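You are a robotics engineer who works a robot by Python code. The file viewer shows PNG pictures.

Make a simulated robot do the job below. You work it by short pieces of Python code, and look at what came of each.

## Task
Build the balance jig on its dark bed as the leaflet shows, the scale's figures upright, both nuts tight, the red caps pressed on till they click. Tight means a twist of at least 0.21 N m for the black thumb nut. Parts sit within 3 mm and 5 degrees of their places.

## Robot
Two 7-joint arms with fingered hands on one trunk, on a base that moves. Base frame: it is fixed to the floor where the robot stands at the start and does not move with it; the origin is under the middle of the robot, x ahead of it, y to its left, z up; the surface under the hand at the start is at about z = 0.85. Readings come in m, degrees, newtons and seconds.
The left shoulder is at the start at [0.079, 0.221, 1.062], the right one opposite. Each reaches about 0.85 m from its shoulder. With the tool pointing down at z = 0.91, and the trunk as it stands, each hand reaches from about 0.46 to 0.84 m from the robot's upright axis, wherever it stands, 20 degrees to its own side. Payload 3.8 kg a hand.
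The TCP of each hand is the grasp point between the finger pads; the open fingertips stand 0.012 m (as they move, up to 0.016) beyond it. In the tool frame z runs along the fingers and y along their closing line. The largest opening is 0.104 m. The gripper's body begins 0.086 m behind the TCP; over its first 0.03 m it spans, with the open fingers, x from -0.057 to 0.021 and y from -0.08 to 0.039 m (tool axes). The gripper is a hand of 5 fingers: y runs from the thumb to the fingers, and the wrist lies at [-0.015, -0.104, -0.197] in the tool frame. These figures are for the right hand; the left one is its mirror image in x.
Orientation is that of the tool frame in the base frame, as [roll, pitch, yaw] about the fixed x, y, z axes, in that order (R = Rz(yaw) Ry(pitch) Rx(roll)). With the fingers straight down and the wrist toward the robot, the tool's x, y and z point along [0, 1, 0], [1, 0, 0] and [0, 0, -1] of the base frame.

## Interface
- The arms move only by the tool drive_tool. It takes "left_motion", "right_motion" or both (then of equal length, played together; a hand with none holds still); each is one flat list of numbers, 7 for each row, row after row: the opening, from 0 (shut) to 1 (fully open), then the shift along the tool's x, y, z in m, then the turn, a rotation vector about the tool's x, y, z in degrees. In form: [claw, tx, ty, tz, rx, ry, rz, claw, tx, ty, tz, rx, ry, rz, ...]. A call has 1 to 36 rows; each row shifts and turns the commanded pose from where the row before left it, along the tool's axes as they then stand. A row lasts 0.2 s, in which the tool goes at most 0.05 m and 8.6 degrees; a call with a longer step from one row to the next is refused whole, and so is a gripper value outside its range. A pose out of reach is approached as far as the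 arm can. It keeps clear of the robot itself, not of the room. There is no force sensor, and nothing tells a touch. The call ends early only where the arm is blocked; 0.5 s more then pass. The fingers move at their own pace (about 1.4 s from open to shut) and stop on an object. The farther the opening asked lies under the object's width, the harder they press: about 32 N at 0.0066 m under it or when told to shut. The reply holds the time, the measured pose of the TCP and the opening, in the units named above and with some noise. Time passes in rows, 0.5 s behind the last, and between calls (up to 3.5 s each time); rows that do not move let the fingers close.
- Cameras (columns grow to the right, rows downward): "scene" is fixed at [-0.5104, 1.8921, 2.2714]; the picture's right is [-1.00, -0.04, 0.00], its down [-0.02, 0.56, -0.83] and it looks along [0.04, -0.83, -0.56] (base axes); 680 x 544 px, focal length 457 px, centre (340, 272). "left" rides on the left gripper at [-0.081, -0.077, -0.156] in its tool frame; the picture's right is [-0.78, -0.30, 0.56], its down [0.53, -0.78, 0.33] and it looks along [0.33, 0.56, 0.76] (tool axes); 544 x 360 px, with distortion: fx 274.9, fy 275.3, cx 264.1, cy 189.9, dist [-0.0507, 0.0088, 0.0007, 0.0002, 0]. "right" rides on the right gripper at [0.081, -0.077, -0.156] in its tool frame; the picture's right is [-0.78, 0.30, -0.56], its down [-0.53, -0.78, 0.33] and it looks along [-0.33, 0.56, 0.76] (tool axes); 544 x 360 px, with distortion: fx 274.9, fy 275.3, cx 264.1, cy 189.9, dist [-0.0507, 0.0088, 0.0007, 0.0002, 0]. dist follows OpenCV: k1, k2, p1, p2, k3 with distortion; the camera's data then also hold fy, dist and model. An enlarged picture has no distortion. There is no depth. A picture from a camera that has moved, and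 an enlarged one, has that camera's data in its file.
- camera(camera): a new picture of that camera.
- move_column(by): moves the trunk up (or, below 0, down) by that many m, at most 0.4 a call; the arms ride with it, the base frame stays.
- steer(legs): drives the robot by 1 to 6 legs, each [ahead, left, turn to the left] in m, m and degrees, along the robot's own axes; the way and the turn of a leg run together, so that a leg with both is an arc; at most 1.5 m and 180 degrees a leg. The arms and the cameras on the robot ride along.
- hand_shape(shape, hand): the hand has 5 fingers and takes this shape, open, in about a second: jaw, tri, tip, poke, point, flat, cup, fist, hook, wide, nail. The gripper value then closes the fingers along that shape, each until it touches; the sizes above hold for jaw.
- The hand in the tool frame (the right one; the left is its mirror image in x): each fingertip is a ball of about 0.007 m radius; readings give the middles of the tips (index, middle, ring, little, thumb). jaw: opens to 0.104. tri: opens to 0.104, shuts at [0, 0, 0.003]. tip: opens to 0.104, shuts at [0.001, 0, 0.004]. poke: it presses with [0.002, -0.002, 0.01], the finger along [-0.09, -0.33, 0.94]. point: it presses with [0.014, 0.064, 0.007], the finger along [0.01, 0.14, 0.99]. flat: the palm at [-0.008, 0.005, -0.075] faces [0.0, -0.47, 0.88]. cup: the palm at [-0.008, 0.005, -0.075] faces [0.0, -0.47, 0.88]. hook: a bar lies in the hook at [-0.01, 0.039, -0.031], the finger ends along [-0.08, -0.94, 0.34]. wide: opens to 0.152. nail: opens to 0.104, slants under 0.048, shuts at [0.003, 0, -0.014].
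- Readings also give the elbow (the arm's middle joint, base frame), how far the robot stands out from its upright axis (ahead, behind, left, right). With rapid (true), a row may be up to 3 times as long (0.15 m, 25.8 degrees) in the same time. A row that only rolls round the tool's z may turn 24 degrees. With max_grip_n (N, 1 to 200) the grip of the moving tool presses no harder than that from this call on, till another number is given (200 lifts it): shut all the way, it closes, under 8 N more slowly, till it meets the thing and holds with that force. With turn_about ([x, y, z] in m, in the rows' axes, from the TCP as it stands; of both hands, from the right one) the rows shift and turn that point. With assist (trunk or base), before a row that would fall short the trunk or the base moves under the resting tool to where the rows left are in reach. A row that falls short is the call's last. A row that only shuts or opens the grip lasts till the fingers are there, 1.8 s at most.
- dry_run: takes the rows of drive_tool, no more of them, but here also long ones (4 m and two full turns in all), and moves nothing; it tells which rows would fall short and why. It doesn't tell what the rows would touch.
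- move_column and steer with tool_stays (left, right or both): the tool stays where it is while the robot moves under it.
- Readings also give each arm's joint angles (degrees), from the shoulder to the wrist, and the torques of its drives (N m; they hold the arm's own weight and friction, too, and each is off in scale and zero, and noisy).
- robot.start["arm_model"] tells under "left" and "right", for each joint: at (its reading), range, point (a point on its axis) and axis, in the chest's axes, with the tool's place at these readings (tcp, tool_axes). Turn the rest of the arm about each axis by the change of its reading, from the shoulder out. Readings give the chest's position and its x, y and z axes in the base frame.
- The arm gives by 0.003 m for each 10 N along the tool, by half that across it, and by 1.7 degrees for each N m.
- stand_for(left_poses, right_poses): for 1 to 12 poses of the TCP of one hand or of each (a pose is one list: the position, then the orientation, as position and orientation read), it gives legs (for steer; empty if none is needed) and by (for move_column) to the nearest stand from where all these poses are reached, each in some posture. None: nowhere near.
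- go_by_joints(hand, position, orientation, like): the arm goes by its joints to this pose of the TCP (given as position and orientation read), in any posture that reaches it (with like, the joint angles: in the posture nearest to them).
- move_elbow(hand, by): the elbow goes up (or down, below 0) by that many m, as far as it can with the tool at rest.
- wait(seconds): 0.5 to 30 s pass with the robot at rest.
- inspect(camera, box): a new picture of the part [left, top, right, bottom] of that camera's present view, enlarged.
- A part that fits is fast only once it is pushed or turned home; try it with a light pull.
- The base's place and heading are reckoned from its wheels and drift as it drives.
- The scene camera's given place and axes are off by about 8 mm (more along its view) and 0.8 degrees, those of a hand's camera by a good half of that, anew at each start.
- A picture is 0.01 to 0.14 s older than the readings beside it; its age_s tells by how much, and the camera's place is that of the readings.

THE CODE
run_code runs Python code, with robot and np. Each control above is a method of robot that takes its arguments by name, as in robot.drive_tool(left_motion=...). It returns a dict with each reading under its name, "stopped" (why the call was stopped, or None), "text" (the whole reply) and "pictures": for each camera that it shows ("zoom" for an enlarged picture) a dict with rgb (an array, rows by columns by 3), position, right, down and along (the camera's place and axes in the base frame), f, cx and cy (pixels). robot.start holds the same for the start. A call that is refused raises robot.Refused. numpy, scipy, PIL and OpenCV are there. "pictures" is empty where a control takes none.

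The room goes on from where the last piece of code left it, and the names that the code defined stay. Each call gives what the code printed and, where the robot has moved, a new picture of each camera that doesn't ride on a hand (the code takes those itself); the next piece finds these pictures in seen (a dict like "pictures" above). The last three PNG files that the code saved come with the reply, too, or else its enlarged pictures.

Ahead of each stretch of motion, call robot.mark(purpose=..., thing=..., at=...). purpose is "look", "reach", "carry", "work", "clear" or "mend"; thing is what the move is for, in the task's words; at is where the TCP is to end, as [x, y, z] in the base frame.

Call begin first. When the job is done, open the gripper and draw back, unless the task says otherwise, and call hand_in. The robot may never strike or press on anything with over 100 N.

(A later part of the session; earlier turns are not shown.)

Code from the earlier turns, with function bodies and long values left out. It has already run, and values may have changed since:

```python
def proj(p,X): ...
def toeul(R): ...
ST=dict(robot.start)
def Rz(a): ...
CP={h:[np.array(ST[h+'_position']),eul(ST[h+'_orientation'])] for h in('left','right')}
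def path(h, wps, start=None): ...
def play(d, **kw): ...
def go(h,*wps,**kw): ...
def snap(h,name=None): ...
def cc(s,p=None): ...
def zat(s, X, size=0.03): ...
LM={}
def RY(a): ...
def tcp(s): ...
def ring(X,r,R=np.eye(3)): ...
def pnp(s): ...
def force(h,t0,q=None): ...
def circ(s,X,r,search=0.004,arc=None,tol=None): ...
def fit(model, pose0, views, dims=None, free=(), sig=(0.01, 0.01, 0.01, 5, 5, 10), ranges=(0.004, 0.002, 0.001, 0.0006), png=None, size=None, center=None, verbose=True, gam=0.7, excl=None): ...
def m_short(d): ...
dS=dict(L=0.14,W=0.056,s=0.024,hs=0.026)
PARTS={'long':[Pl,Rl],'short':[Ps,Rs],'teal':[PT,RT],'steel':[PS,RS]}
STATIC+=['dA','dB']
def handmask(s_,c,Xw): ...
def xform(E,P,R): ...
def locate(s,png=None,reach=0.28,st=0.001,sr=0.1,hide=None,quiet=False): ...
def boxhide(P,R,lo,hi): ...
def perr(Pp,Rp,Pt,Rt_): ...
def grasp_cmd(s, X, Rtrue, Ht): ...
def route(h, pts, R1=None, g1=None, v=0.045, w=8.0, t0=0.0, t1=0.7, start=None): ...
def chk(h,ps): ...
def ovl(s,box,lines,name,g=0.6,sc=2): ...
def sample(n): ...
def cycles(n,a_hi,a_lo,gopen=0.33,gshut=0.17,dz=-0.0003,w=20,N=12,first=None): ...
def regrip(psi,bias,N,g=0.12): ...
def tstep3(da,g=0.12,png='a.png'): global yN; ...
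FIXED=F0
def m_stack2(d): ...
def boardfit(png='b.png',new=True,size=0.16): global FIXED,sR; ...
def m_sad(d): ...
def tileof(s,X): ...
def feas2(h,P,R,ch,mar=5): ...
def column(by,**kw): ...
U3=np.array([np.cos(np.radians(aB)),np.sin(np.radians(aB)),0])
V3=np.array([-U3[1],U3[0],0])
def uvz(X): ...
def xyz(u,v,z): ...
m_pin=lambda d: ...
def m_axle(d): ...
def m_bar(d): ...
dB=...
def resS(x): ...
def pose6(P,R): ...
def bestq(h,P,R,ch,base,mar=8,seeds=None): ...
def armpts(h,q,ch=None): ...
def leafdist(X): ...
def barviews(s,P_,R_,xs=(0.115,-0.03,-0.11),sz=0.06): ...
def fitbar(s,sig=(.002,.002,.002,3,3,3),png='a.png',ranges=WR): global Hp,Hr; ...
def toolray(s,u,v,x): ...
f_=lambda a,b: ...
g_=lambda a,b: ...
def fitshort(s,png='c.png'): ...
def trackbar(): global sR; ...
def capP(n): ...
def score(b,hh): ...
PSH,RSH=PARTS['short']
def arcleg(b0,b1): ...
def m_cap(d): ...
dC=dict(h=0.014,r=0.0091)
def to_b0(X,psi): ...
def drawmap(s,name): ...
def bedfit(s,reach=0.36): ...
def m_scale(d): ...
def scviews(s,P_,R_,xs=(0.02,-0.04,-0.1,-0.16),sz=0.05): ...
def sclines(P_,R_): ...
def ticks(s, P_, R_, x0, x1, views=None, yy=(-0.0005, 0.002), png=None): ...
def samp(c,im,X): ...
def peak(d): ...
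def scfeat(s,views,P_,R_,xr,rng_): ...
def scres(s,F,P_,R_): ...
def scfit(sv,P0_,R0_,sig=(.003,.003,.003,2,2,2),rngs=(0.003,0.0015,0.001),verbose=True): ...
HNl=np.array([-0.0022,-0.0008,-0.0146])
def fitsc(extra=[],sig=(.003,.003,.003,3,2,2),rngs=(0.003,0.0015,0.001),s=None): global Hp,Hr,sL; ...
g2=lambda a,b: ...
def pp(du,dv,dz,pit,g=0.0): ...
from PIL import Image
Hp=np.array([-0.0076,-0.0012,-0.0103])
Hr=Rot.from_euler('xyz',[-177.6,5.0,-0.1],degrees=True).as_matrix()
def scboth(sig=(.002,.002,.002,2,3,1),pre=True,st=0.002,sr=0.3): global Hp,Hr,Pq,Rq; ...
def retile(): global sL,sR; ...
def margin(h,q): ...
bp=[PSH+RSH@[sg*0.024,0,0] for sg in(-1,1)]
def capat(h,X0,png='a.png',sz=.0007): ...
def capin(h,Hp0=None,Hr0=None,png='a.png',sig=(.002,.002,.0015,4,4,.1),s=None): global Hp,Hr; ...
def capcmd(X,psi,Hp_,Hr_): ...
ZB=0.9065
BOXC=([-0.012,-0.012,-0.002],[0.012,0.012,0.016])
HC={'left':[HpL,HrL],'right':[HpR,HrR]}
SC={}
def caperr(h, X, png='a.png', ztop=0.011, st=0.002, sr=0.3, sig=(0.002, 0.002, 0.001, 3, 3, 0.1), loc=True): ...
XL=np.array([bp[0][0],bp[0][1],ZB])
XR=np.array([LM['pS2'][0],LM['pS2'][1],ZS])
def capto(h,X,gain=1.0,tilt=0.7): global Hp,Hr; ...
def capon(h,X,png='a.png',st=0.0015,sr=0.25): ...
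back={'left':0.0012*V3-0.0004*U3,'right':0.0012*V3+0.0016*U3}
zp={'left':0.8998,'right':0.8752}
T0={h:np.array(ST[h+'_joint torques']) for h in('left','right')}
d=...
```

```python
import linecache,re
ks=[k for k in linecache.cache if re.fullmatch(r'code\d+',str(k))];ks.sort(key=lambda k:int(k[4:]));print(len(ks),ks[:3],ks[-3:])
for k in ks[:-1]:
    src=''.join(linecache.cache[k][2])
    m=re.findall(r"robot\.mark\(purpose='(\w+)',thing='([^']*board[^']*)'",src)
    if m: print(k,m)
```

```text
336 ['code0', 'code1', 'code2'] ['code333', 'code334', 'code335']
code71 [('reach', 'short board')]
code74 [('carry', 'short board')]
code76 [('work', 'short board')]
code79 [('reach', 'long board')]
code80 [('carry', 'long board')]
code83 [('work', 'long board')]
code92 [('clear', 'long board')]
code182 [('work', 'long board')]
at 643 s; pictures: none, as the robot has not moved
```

```python
robot.mark(purpose='work',thing='red caps',at=[float(x) for x in CP['left'][0]-[0,0,0.005]])
play({'left':path('left',[dict(d=[0,0,-0.0058],n=2)]),'right':path('right',[dict(d=[0,0,-0.003],n=2)])})
print([force(h,T0[h]).round(1) for h in('left','right')])
robot.mark(purpose='clear',thing='red caps',at=[float(x) for x in CP['left'][0]+[0,0,0.045]])
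d={'left':path('left',[dict(d=[0,0,0.001],g=0.275,jump=True,n=2),dict(d=[0,0,0.016],n=1),dict(d=[0,0,0.030],n=2)]),
   'right':path('right',[dict(d=[0,0,0],g=0.275,jump=True,n=2),dict(d=[0,0,0.016],n=1),dict(d=np.array([0,0,0.07]),n=2)])}
play(d)
STATIC.remove('pS2')
sL=snap('left');F0=dict(FIXED);FIXED={k:F0[k] for k in('bed','sad1','sad2','scale','long','teal')}
locate(sL,st=0.002,sr=0.3,reach=0.4,hide=lambda X,C:boxhide(*PARTS['short'],[-0.072,-0.03,0.001],[0.072,0.03,0.02])(X,C)|boxhide(*PARTS['bar'],[-0.141,-0.012,0],[0.141,0.012,0.031])(X,C));FIXED=F0
hb=boxhide(*PARTS['bar'],[-0.141,-0.012,0.0005],[0.141,0.012,0.031]);Cc=cc(sL)['position']
vs=[(sL,zat(sL,PSH+RSH@[x,y,0.015],0.06)) for x,y in((-0.055,0.0),(0,0.02))]
Ps,Rs,_=fit(m_short,PARTS['short'],vs,dS,sig=(.002,.002,.002,1,1,1),ranges=(0.003,0.002,0.001,0.0006),excl=lambda s_,c_,X:handmask(s_,c_,X)|hb(X,Cc),png='a.png')
perr(Ps,Rs,*PARTS['short']);drawmap(sL,'c.png')
```

```text
left t 644.1 P [0.3415 0.229  0.9008] o [176.9, 3.3, -10.5] err mm [0.5 1.1 3. ] deg [-0.1 -0.3  0.1] w 0.0117 q [29.0, 86.0, -56.0, 133.0, 97.0, -39.0, -44.0]
right t 644.1 P [ 0.2207 -0.2125  0.8774] o [177.6, 0.4, -10.5] err mm [1.4 0.1 1.4] deg [-0.3 -0.5  0.1] w 0.0129 q [64.0, 60.0, -91.0, 126.0, 40.0, -110.0, 144.0]
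[array([-0.4,  1.5, -1.5]), array([ 0.6, -1.6,  0.1])]
left t 646.6 P [0.3414 0.2305 0.946 ] o [177.1, 3.4, -10.3] err mm [0.4 2.6 1.2] deg [ 0.1 -0.3  0.3] w 0.0282 q [32.0, 90.0, -52.0, 137.0, 102.0, -42.0, -42.0]
right t 646.6 P [ 0.2184 -0.213   0.9619] o [177.7, 0.6, -10.5] err mm [-0.9 -0.4 -0.1] deg [-0.1 -0.3  0.1] w 0.0281 q [82.0, 63.0, -96.0, 133.0, 54.0, -115.0, 144.0]
  located: tcp [0.3409 0.2315 0.9436] shift [-0.8  1.1 -2.2] -cmd [-0.1  3.6 -1.2] deg [-0.15 -0.74  0.48] 5 tiles
fit P [0.3653 0.2279 0.8712] rpy [-0.49 -0.45 -9.73] moved mm [ 0.7 -0.4 -0.5] deg [-0.6 -0.4  0.6] sd [0.08 0.1  0.38] [0.1  0.15 0.05] {}
ERR mm [ 0.7 -0.4 -0.5] deg [-0.56 -0.36  0.57]
at 647 s; pictures: scene, a.png, c.png
```

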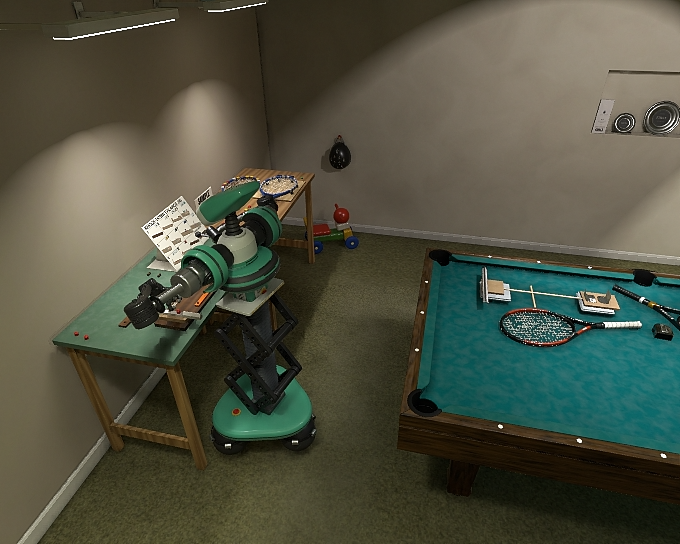

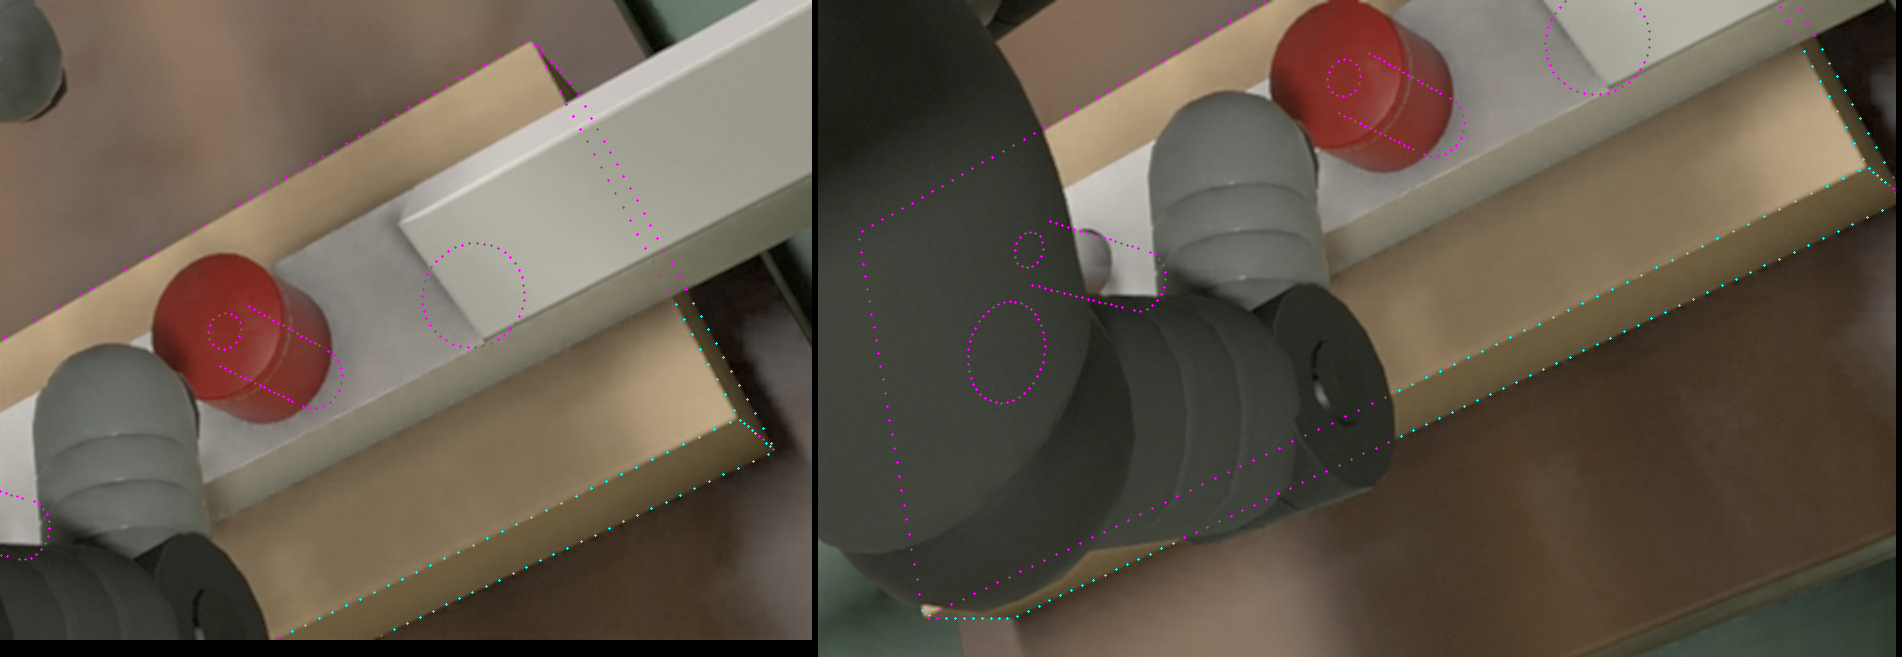

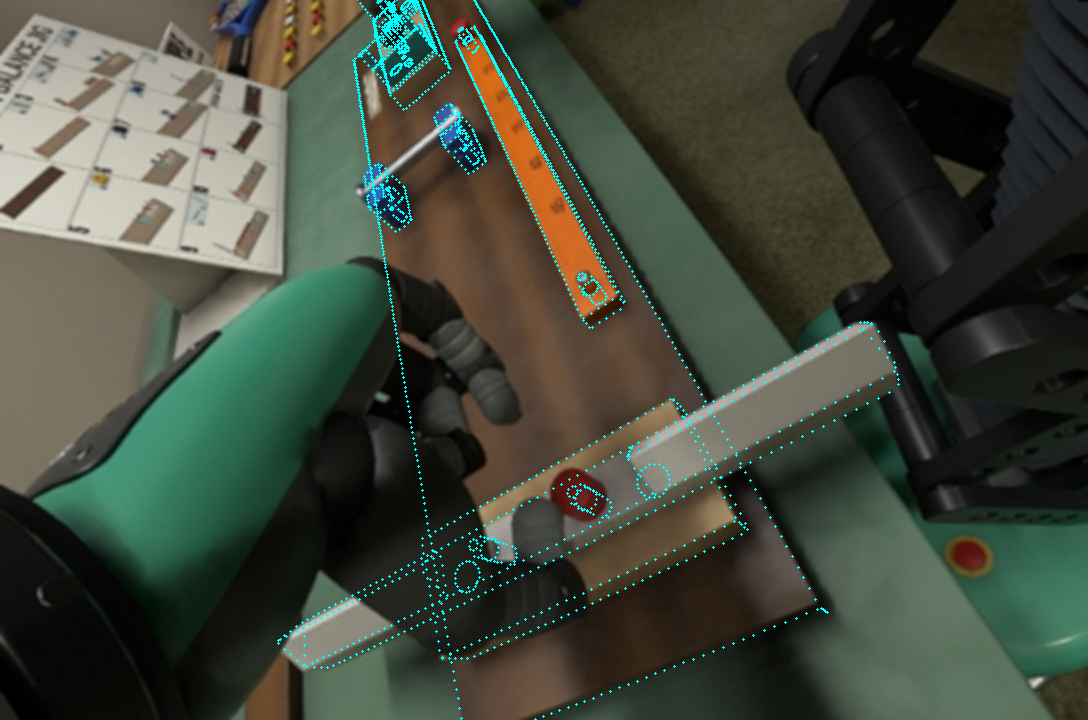

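```python
PS4=-45
X4=LM['c4']+[0.001,-0.006,-0.014];Ph=X4+[0,0,0.0075]-RY(PS4)@np.array(HNl)
hov=Ph+[0,0,0.026]
p1=route('left',[(xyz(0.42,0.33,0.955),-85),(xyz(0.60,0.46,0.905),-55),(hov,PS4)],R1=RY(PS4),v=0.048)
print([np.round(uvz(p[0]),3).tolist() for p in p1])
if chk('left',p1+path('left',[dict(P=Ph-[0,0,0.003],n=1)],start=p1[-1])):
    robot.mark(purpose='reach',thing='red cap',at=[float(x) for x in Ph])
    play({'left':p1})
    sL=snap('left');Image.fromarray(sL['p']['rgb']).resize((1088,720),Image.LANCZOS).save('b.png')
    Pc4,Rc4,_=fit(m_cap,(X4,np.eye(3)),[sL],dC,sig=(.005,.005,.001,.5,.5,.1),ranges=(0.006,0.003,0.002,0.001,0.0006),png='a.png',excl=handmask,size=0.04)
    print(tcp(sL)[0]-CP['left'][0])
```

```text
[[0.333, 0.297, 0.951], [0.373, 0.311, 0.954], [0.415, 0.328, 0.955], [0.456, 0.349, 0.952], [0.493, 0.376, 0.945], [0.528, 0.406, 0.934], [0.562, 0.434, 0.92], [0.597, 0.458, 0.906], [0.632, 0.478, 0.889], [0.664, 0.493, 0.869]]
11 rows: every row is in reach
left 
left t 649.6 P [0.7459 0.363  0.8709] o [179.8, -0.2, 45.0] err mm [ 2.8 -0.4  2.2] deg [ 0.  -0.3 -0. ] w 0.0282 q [54.0, 54.0, -53.0, 52.0, 93.0, -48.0, -39.0]
fit P [0.7395 0.3627 0.8495] rpy [ 0.02 -0.3  -0.  ] moved mm [-1.5  0.3 -0.3] deg [ 0.  -0.3 -0. ] sd [0.21 0.05 0.34] [0.24 0.23 0.06] {}
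[0.0019 0.0001 0.002 ]
at 650 s; pictures: scene, b.png, a.png
```

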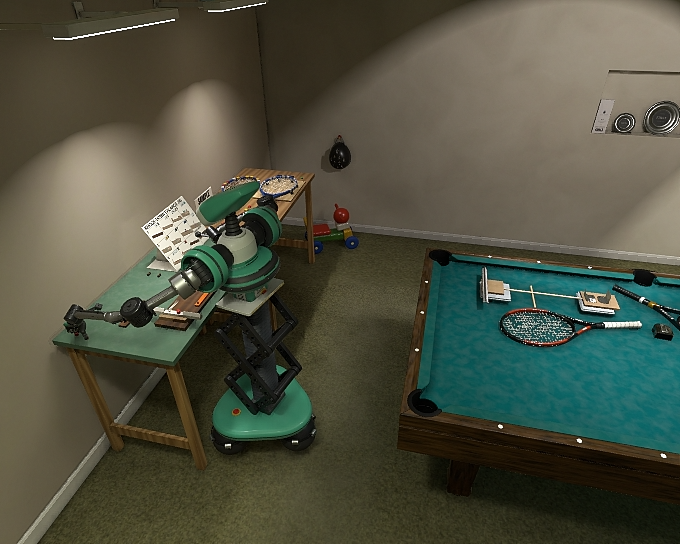

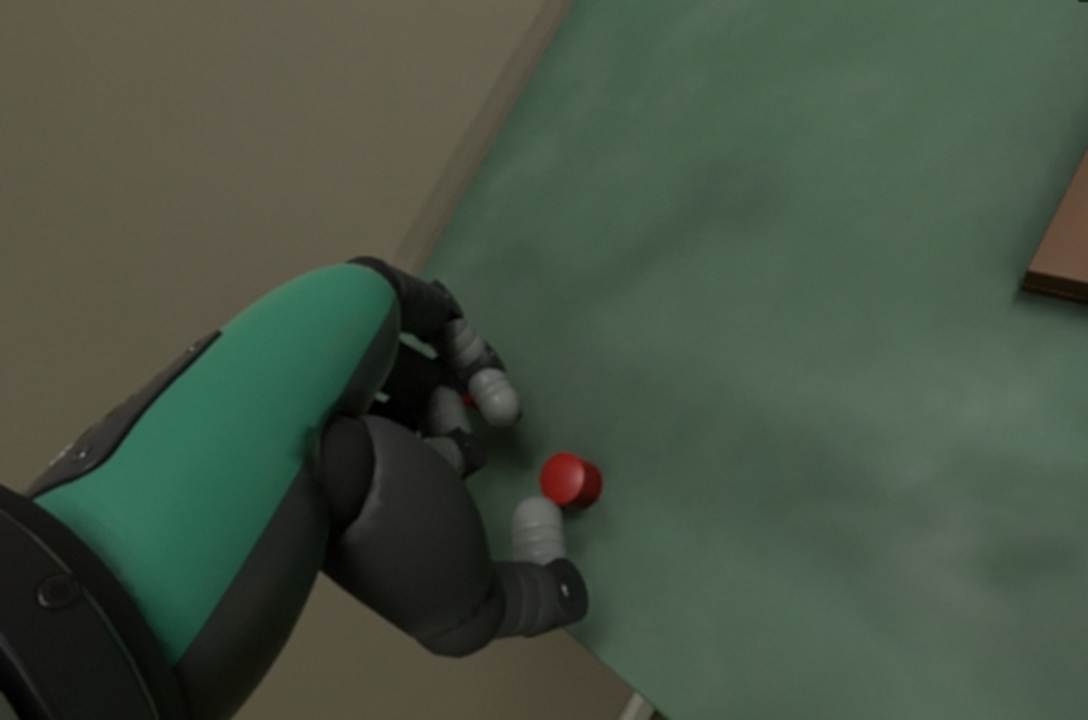

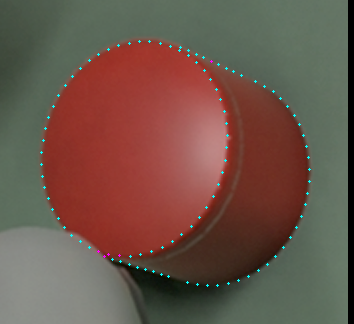

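```python
Xc=Pc4.copy()
Pg,Rg=grasp_cmd(sL,Xc+[0,0,0.0078],RY(PS4),HNl);Pg[:2]=CP['left'][0][:2]+0.8*(Pg-CP['left'][0])[:2];print(Pg,Pg-CP['left'][0])
t0L=np.array(ST['left_joint torques'])
go('left',dict(P=Pg+[0,0,0.016],R=Rg,n=1),dict(P=Pg,n=2))
sL,Pk=capat('left',Xc);print(force('left',t0L))
```

```text
[0.7403 0.3636 0.8407] [-0.0027  0.0002 -0.028 ]
left t 650.6 P [0.7424 0.3639 0.8427] o [-180.0, 0.2, 45.2] err mm [2.1 0.3 2. ] deg [-0.2 -0.2  0. ] w 0.0285 q [52.0, 52.0, -52.0, 48.0, 94.0, -47.0, -42.0]
cap [0.7411 0.3642 0.8491] in tool mm [-1.8 -0.5 -5.6] tips [[-1.6, 20.7, -13.6], [-1.7, -21.4, -14.6]] mid [ -1.6  -0.3 -14.1]
[-0.7096 -0.4206 -1.1676]
at 651 s; pictures: scene, a.png
```

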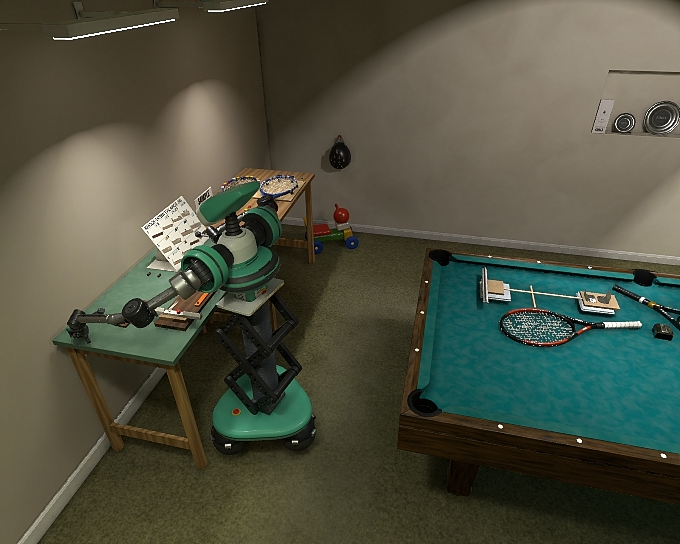

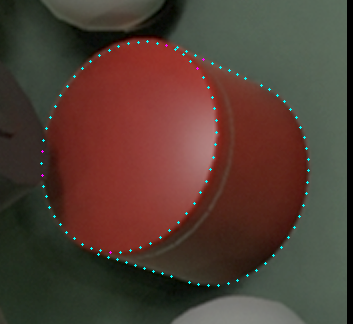

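```python
P,R=CP['left']
go('left',dict(d=R@[0.0005,0.0002,0.0011],n=1),dict(d=[0,0,0],n=1,g=0.0,jump=True),dict(d=[0,0,0],n=2,g=0.0),max_grip_n=6)
print(ST['left_width'],ST['left_fingertips'])
Ps0,Rs0=Ps.copy(),Rs.copy()
bp1n=(PSH+RSH@[0.024,0,0]+Ps+Rs@[0.024,0,0])/2;XL=np.array([bp1n[0],bp1n[1],ZB]);print(XL)
if ST['left_width']>0.009:
    STATIC.remove('c4')
    robot.mark(purpose='carry',thing='red cap',at=[float(x) for x in XL[:2]]+[0.9])
    go('left',dict(d=[0,0,0.008],n=1),dict(d=np.array([0,0,0.012]),n=1))
    sL,Pk,Rk=capin('left',np.array([-0.0024,-0.001,-0.0068]),RY(0).T@Rz(-90))
```

```text
left t 652.2 P [0.742  0.3645 0.8434] o [-180.0, 0.2, 45.4] err mm [1.2 0.7 3.8] deg [-0.2 -0.2  0.2] w 0.0141 q [52.0, 51.0, -52.0, 48.0, 94.0, -47.0, -42.0]
0.0141 [[-0.0029, 0.0124, -0.0139], [0.009, -0.0043, -0.0521], [0.0244, -0.0076, -0.0597], [0.0355, -0.0079, -0.0659], [-0.0026, -0.0155, -0.0155]]
[0.3886 0.2239 0.9065]
left t 653.1 P [0.742  0.3653 0.8625] o [-179.9, 0.1, 45.4] err mm [1.2 1.5 2.9] deg [-0.  -0.2  0.2] w 0.0131 q [53.0, 54.0, -52.0, 51.0, 93.0, -48.0, -39.0]
in hand mm [-3.7 -1.1 -7.3] axis [ 0.016  0.004 -1.   ] tips [[-2.9, 12.4, -13.9], [-2.6, -15.5, -15.5]] world [0.7392 0.3632 0.8691] [0.018 0.01  1.   ]
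at 653 s; pictures: scene, a.png
```

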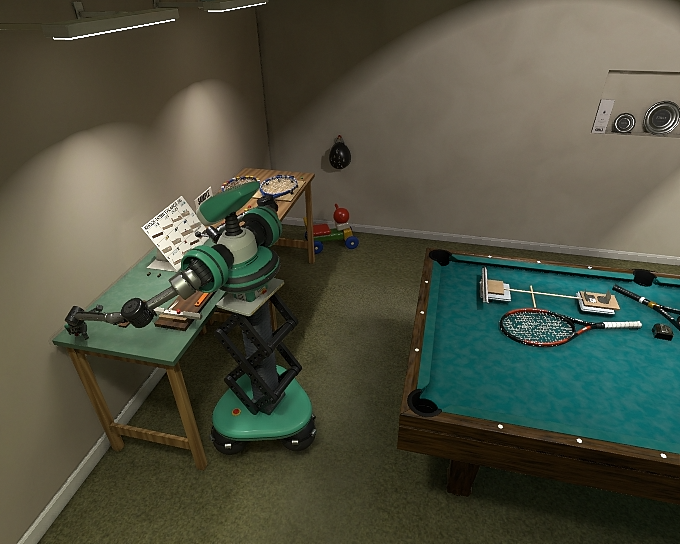

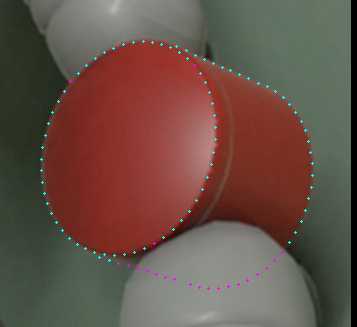

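```python
HC['left']=[Hp.copy(),Hr.copy()]
PL,RL=capcmd(XL+[-0.0013,-0.0018,0.011+0.014],-100.6,*HC['left'])
pl=route('left',[(xyz(0.60,0.45,0.915),-58),(xyz(0.42,0.33,0.952),-92),(PL+[0.008,0.004,0.014],-100.6),(PL,-100.6)],R1=RL,v=0.045)
print([np.round(uvz(p[0]),3).tolist() for p in pl])
if chk('left',pl):
    play({'left':pl})
    caperr('left',XL,'a.png');drawmap(SC['left'],'c.png')
```

```text
[[0.639, 0.477, 0.885], [0.612, 0.459, 0.908], [0.58, 0.436, 0.922], [0.546, 0.412, 0.933], [0.511, 0.388, 0.942], [0.476, 0.364, 0.948], [0.44, 0.342, 0.952], [0.404, 0.321, 0.951], [0.368, 0.303, 0.945], [0.344, 0.288, 0.924]]
10 rows: every row is in reach
left 
left t 655.7 P [0.3917 0.2207 0.925 ] o [-180.0, -1.2, -10.5] err mm [0.9 0.4 0.7] deg [ 0.2 -0.3  0.1] w 0.0131 q [37.0, 82.0, -55.0, 129.0, 94.0, -47.0, -40.0]
  located: tcp [0.3907 0.2219 0.9256] shift [-2.6  0.4  2.2] -cmd [-0.   1.6  1.4] deg [ 0.54 -1.08  0.26] 7 tiles
left in hand [-3.4 -1.1 -6.9] axis(u,v) [ 0.005 -0.035] cap-foot (u,v,z) mm [-1.1 -0.6 25.9] tips [[-2.9, 12.4, -13.9], [-2.6, -15.5, -15.5]]
at 656 s; pictures: scene, a.png, c.png
```

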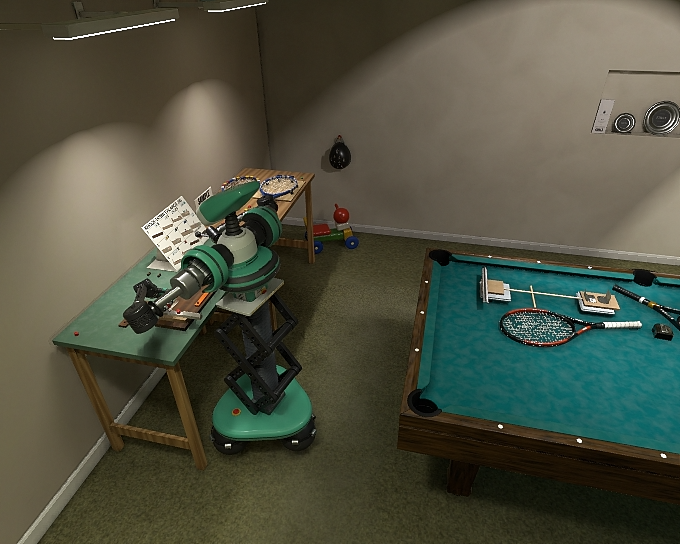

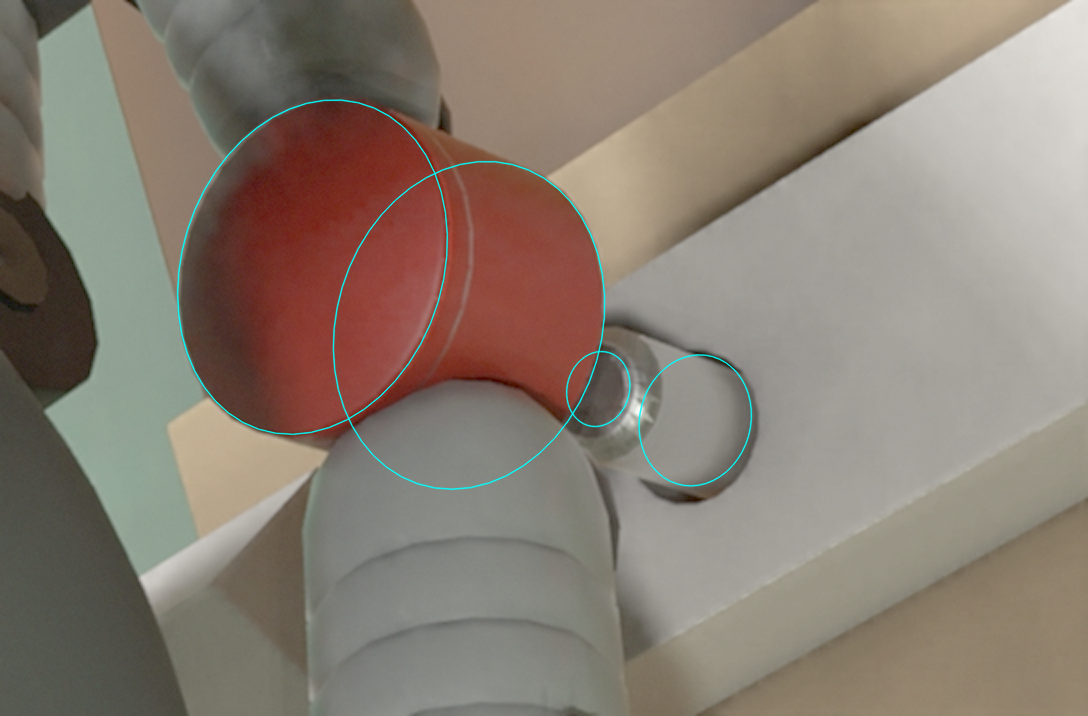

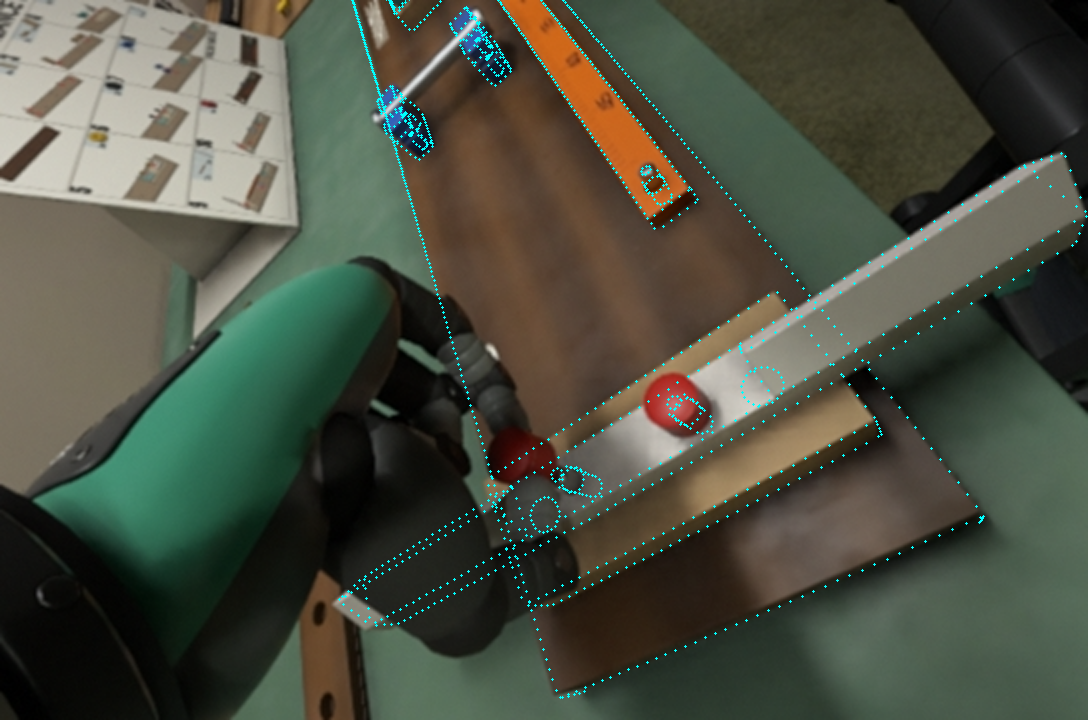

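```python
s=SC['left'];s['d']=np.zeros(6)
hs=lambda X,C:boxhide(*PARTS['short'],[-0.072,-0.03,0.001],[0.072,0.03,0.02])(X,C)|boxhide(*PARTS['bar'],[-0.141,-0.012,0],[0.141,0.012,0.031])(X,C)
F0=dict(FIXED);FIXED={k:F0[k] for k in('bed','sad1','sad2','scale')}
locate(s,st=0.0012,sr=0.2,reach=0.4,hide=hs);FIXED=F0
Cc=cc(s)['position'];hb=boxhide(*PARTS['bar'],[-0.141,-0.012,0.0005],[0.141,0.012,0.031]);P,R=tcp(s);hc=boxhide(P+R@HC['left'][0],np.eye(3),*BOXC);hc0=boxhide(np.array([bp[0][0],bp[0][1],ZB]),np.eye(3),*BOXC)
vs=[(s,zat(s,PSH+RSH@[x,y,0.015],0.06)) for x,y in((-0.055,0.0),(0.01,0.0))]
Ps,Rs,_=fit(m_short,PARTS['short'],vs,dS,sig=(.002,.002,.0003,.1,.1,1),ranges=(0.003,0.002,0.001,0.0006),excl=lambda s_,c_,X:handmask(s_,c_,X)|hb(X,Cc)|hc(X,Cc)|hc0(X,Cc),png='b.png')
vs=[(s,zat(s,PARTS['bar'][0]+PARTS['bar'][1]@[x,0,0.015],0.06)) for x in(-0.02,0.05,0.11)]
Pb,Rb,_=fit(m_bar,PARTS['bar'],[v for v in vs if v[1] is not None],dB,sig=(.002,.002,.0003,.1,.1,1),ranges=(0.003,0.002,0.001,0.0006),excl=lambda s_,c_,X:handmask(s_,c_,X)|hc(X,Cc)|hc0(X,Cc),png='c.png')
r=circ(s,XL+[0,0,0.0112],0.0022,0.0015,None,0.0003);print(r[0] if r else None,r[1] if r else None)
print(Ps+Rs@[0.024,0,0],Pb+Rb@[-0.024,0,0],XL)
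```

```text
located: tcp [0.391  0.2223 0.9239] shift [-2.4  0.8  0.5] -cmd [ 0.2  2.  -0.3] deg [ 0.05 -0.66  0.33] 6 tiles
fit P [0.3652 0.2286 0.8716] rpy [-0.11 -0.01 -9.85] moved mm [ 0.6  0.3 -0.1] deg [-0.1  0.   0.4] sd [0.06 0.05 0.18] [0.05 0.06 0.04] {}
fit P [0.3648 0.2291 0.8912] rpy [ -0.04   0.07 169.7 ] moved mm [ 0.2  0.8 -0.5] deg [ 0.  -0.1  0.4] sd [0.04 0.04 0.1 ] [0.05 0.05 0.02] {}
[0.3887 0.2252 0.9177] 0.0024841766741938542
[0.3889 0.2245 0.8716] [0.3884 0.2248 0.8912] [0.3886 0.2239 0.9065]
at 656 s; pictures: b.png
```

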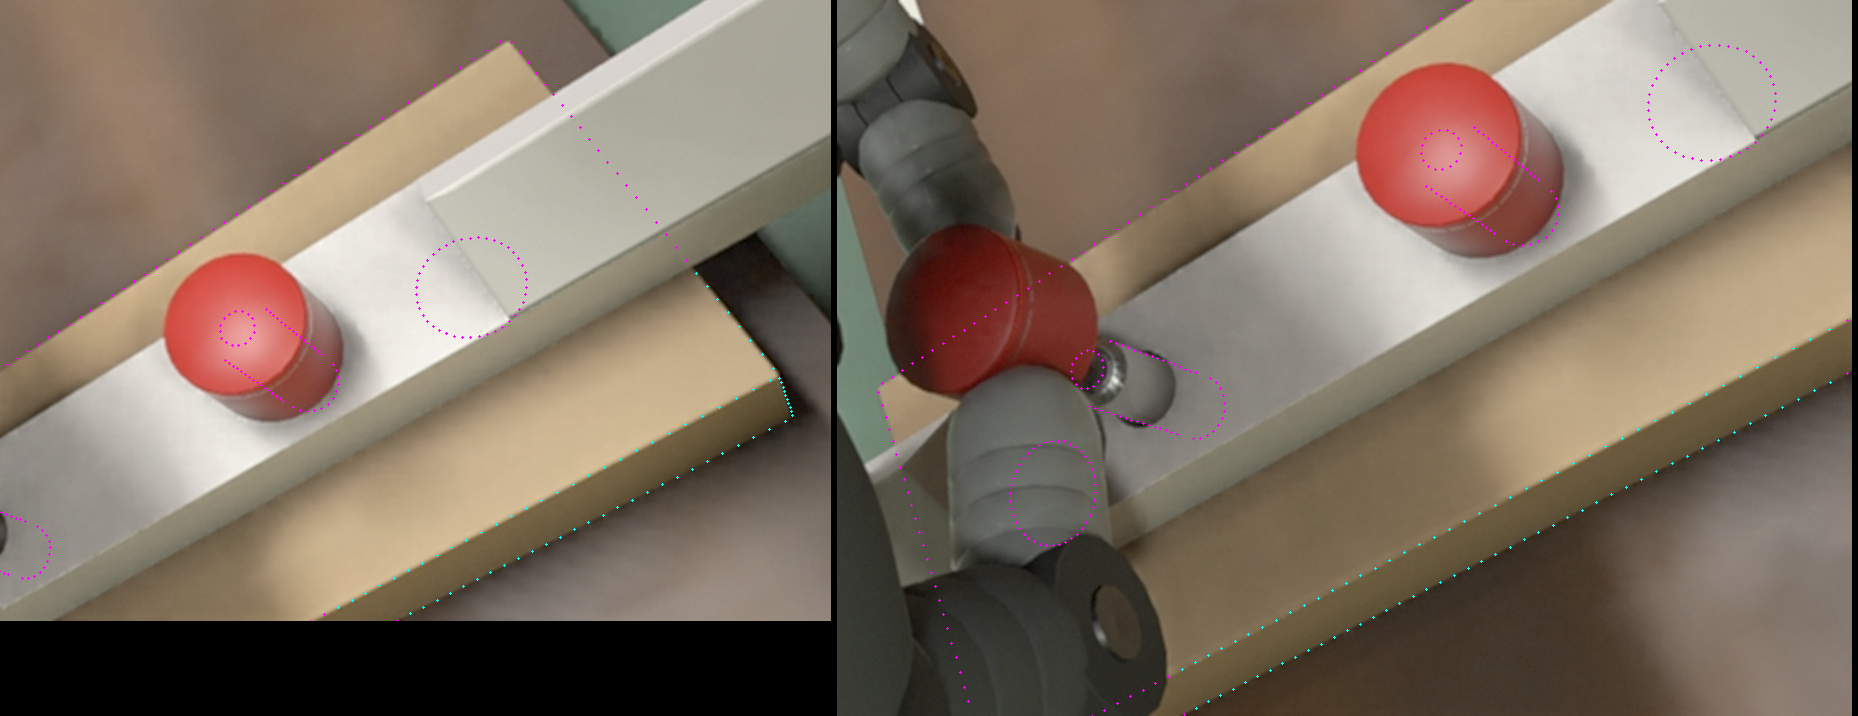

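```python
PARTS['short']=(np.array([Ps[0],Ps[1],0.8717]),Rz(toeul(Rs)[2]));PARTS['bar']=(np.array([Pb[0],Pb[1],0.8915]),Rz(toeul(Rb)[2]))
XL=np.array([0.3887,0.2248,ZB])
Pc,Rc=capto('left',XL+[0,0,0.014],0.9,0.6);print((Pc-CP['left'][0])*1000,toeul(Rc))
go('left',dict(P=Pc,R=Rc,n=2))
caperr('left',XL,'a.png',st=0.0012,sr=0.2)
```

```text
[  0.9956   0.5911 -10.1793] [178.8794  -1.2874 -10.5811]
left t 656.6 P [0.3938 0.2232 0.915 ] o [179.2, -1.3, -10.5] err mm [2.  2.3 0.9] deg [ 0.3 -0.1  0.1] w 0.0131 q [35.0, 82.0, -55.0, 128.0, 94.0, -45.0, -43.0]
  located: tcp [0.3931 0.2227 0.9147] shift [-2.2  0.8  0.4] -cmd [1.3 1.8 0.6] deg [ 0.55 -0.19  0.27] 7 tiles
left in hand [-3.4 -1.1 -6.9] axis(u,v) [ 0.001 -0.021] cap-foot (u,v,z) mm [ 1.2 -0.1 14.9] tips [[-2.9, 12.4, -13.9], [-2.6, -15.5, -15.5]]
at 657 s; pictures: scene, a.png
```

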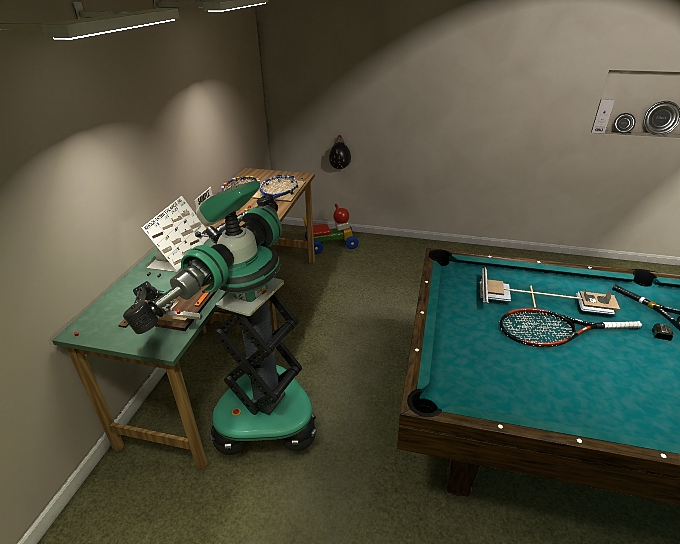

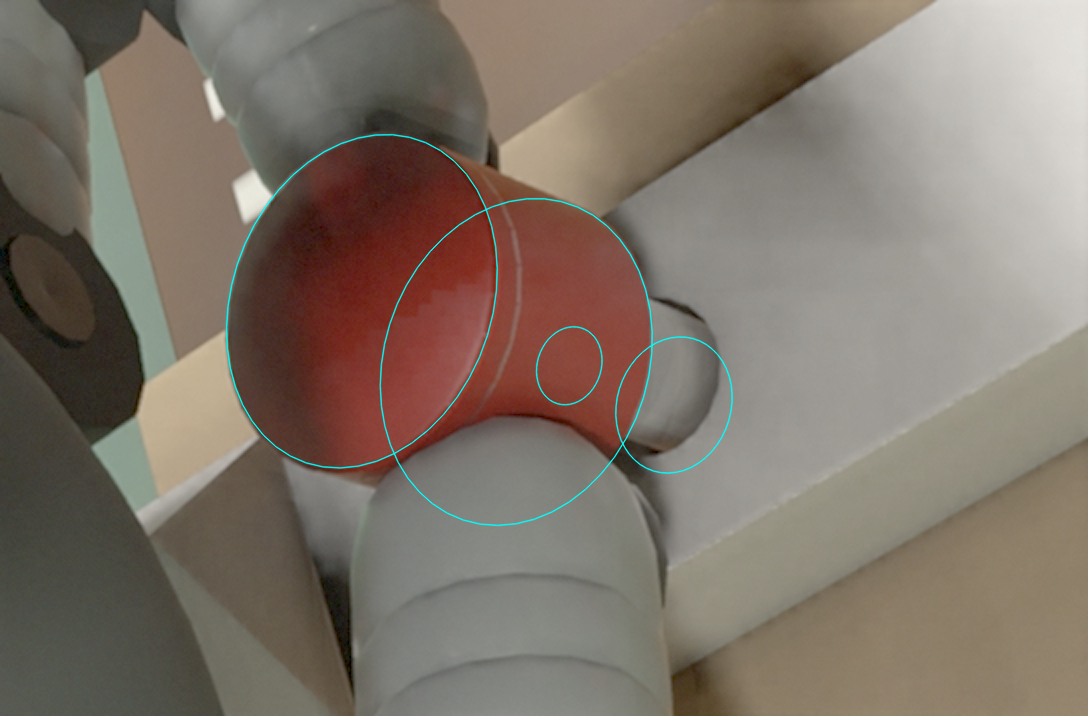

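```python
def barpin(s,png='a.png',relocate=True):
    global FIXED
    if relocate:
        s['d']=np.zeros(6);F0=dict(FIXED);FIXED={k:F0[k] for k in('bed','sad1','sad2','scale')}
        try: locate(s,st=0.0012,sr=0.2,reach=0.4,hide=hs)
        finally: FIXED=F0
    Cc=cc(s)['position'];P,R=tcp(s);Pk=P+R@HC['left'][0];hc=boxhide(Pk,np.eye(3),*BOXC)
    vs=[(s,zat(s,PARTS['bar'][0]+PARTS['bar'][1]@[x,0,0.015],0.06)) for x in(-0.02,0.05,0.11)]
    Pb,Rb,_=fit(m_bar,PARTS['bar'],[v for v in vs if v[1] is not None],dB,sig=(.002,.002,.0005,.1,.1,.5),ranges=(0.003,0.002,0.001,0.0006),excl=lambda s_,c_,X:handmask(s_,c_,X)|hc(X,Cc)|hc0(X,Cc),png='c.png')
    X=Pb+Rb@[-0.024,0,0.0148];e=Pk-X;print('hole',X,'cap-hole (u,v,z)',np.round([e@U3*1000,e@V3*1000,e[2]*1000],1))
    uv=proj(cc(s),(Pk+X)/2+[0,0,0.005])[0]
    ovl(s,[uv[0]-45,uv[1]-30,uv[0]+46,uv[1]+30],[ring(X,0.0047),ring(X+[0,0,0.011],0.0022),ring(Pk,0.0091)]+[np.array([e[1],e[2]]) for e in xform(m_bar(dB),Pb,Rb) if e[0]=='l'],png,g=0.5);return X
Xh=barpin(SC['left'])
```

```text
located: tcp [0.393  0.2244 0.9134] shift [-2.3  2.4 -0.8] -cmd [ 1.2  3.5 -0.7] deg [ 0.22 -0.36  0.36] 6 tiles
fit P [0.3646 0.2284 0.891 ] rpy [ -0.02  -0.01 169.69] moved mm [-0.2 -0.7 -0.5] deg [ 0.  0. -0.] sd [0.06 0.06 0.13] [0.05 0.05 0.03] {}
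hole [0.3883 0.2241 0.9058] cap-hole (u,v,z) [ 1.   2.3 14.4]
at 657 s; pictures: a.png
```

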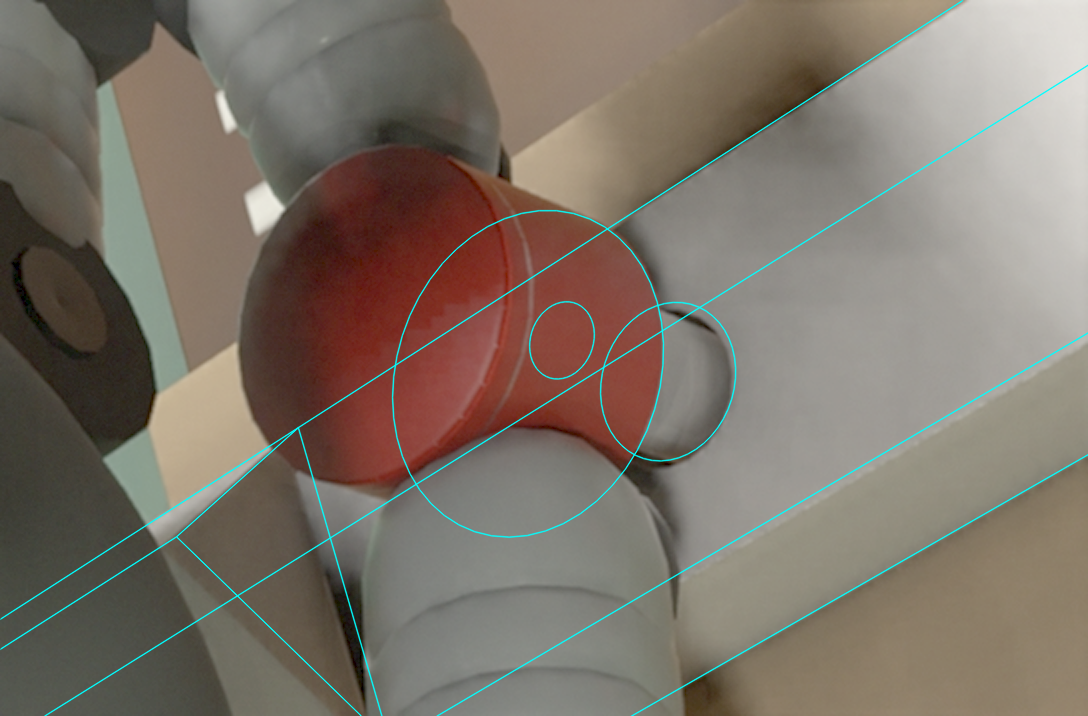

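```python
go('left',dict(d=-0.0009*U3-0.0018*V3+np.array([0,0,-0.002]),n=1),dict(d=[0,0,0],n=1))
s=snap('left');SC['left']=s;Xh=barpin(s)
```

```text
left t 657.0 P [0.3926 0.2205 0.9117] o [179.2, -1.3, -10.5] err mm [ 2.   1.2 -0.4] deg [ 0.3 -0.1  0.1] w 0.0131 q [35.0, 81.0, -56.0, 128.0, 93.0, -45.0, -42.0]
  located: tcp [0.3923 0.2229 0.9119] shift [-0.   1.6  0.1] -cmd [ 1.7  3.6 -0.2] deg [ 0.21 -0.44  0.35] 6 tiles
fit P [0.3646 0.2285 0.8909] rpy [ -0.02   0.02 169.7 ] moved mm [-0.3 -0.6 -0.6] deg [ 0. -0. -0.] sd [0.06 0.05 0.11] [0.05 0.05 0.03] {}
hole [0.3882 0.2242 0.9057] cap-hole (u,v,z) [ 0.7  0.6 13. ]
at 657 s; pictures: scene, a.png
```

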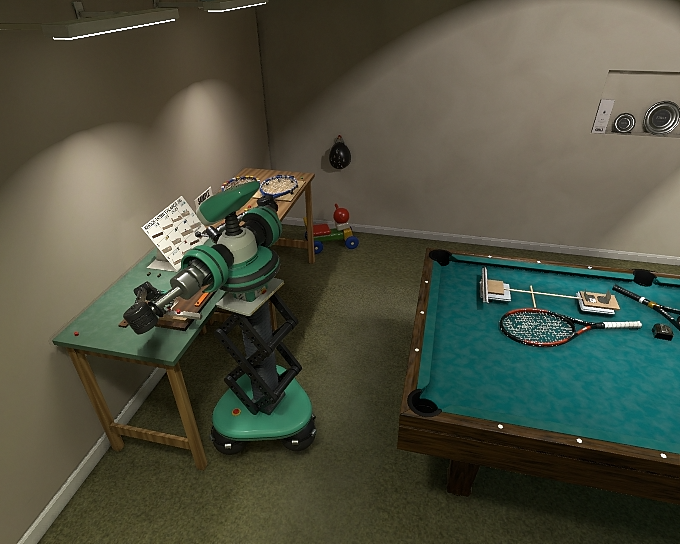

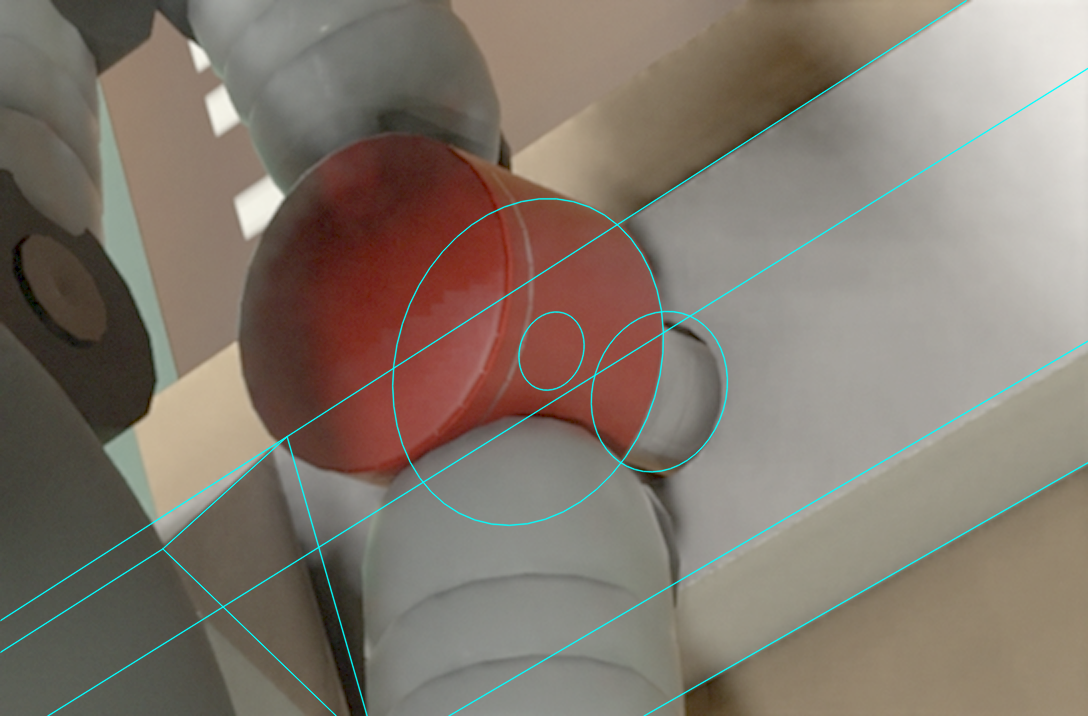

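```python
T0['left']=np.array(ST['left_joint torques'])
go('left',dict(d=-0.0005*U3-0.0005*V3+np.array([0,0,-0.002]),n=1),dict(d=[0,0,-0.005],n=2))
F=force('left',T0['left']);print(F)
s=snap('left');SC['left']=s;Xh=barpin(s)
```

```text
left t 658.6 P [0.392  0.2198 0.9047] o [179.2, -1.3, -10.5] err mm [ 2.   0.9 -0.4] deg [ 0.3 -0.1  0.1] w 0.0131 q [35.0, 81.0, -56.0, 128.0, 93.0, -44.0, -42.0]
[-0.7168  0.5127  2.0904]
  located: tcp [0.3911 0.2219 0.9052] shift [ 0.7  1.1 -0.1] -cmd [1.2 3.  0.1] deg [ 0.18 -0.39  0.36] 7 tiles
fit P [0.3638 0.2285 0.8906] rpy [ -0.02   0.04 169.54] moved mm [-1.1 -0.6 -0.9] deg [ 0.  -0.  -0.2] sd [0.07 0.07 0.15] [0.05 0.06 0.03] {}
hole [0.3874 0.2241 0.9055] cap-hole (u,v,z) [ 0.6 -0.3  6.5]
at 659 s; pictures: scene, a.png
```

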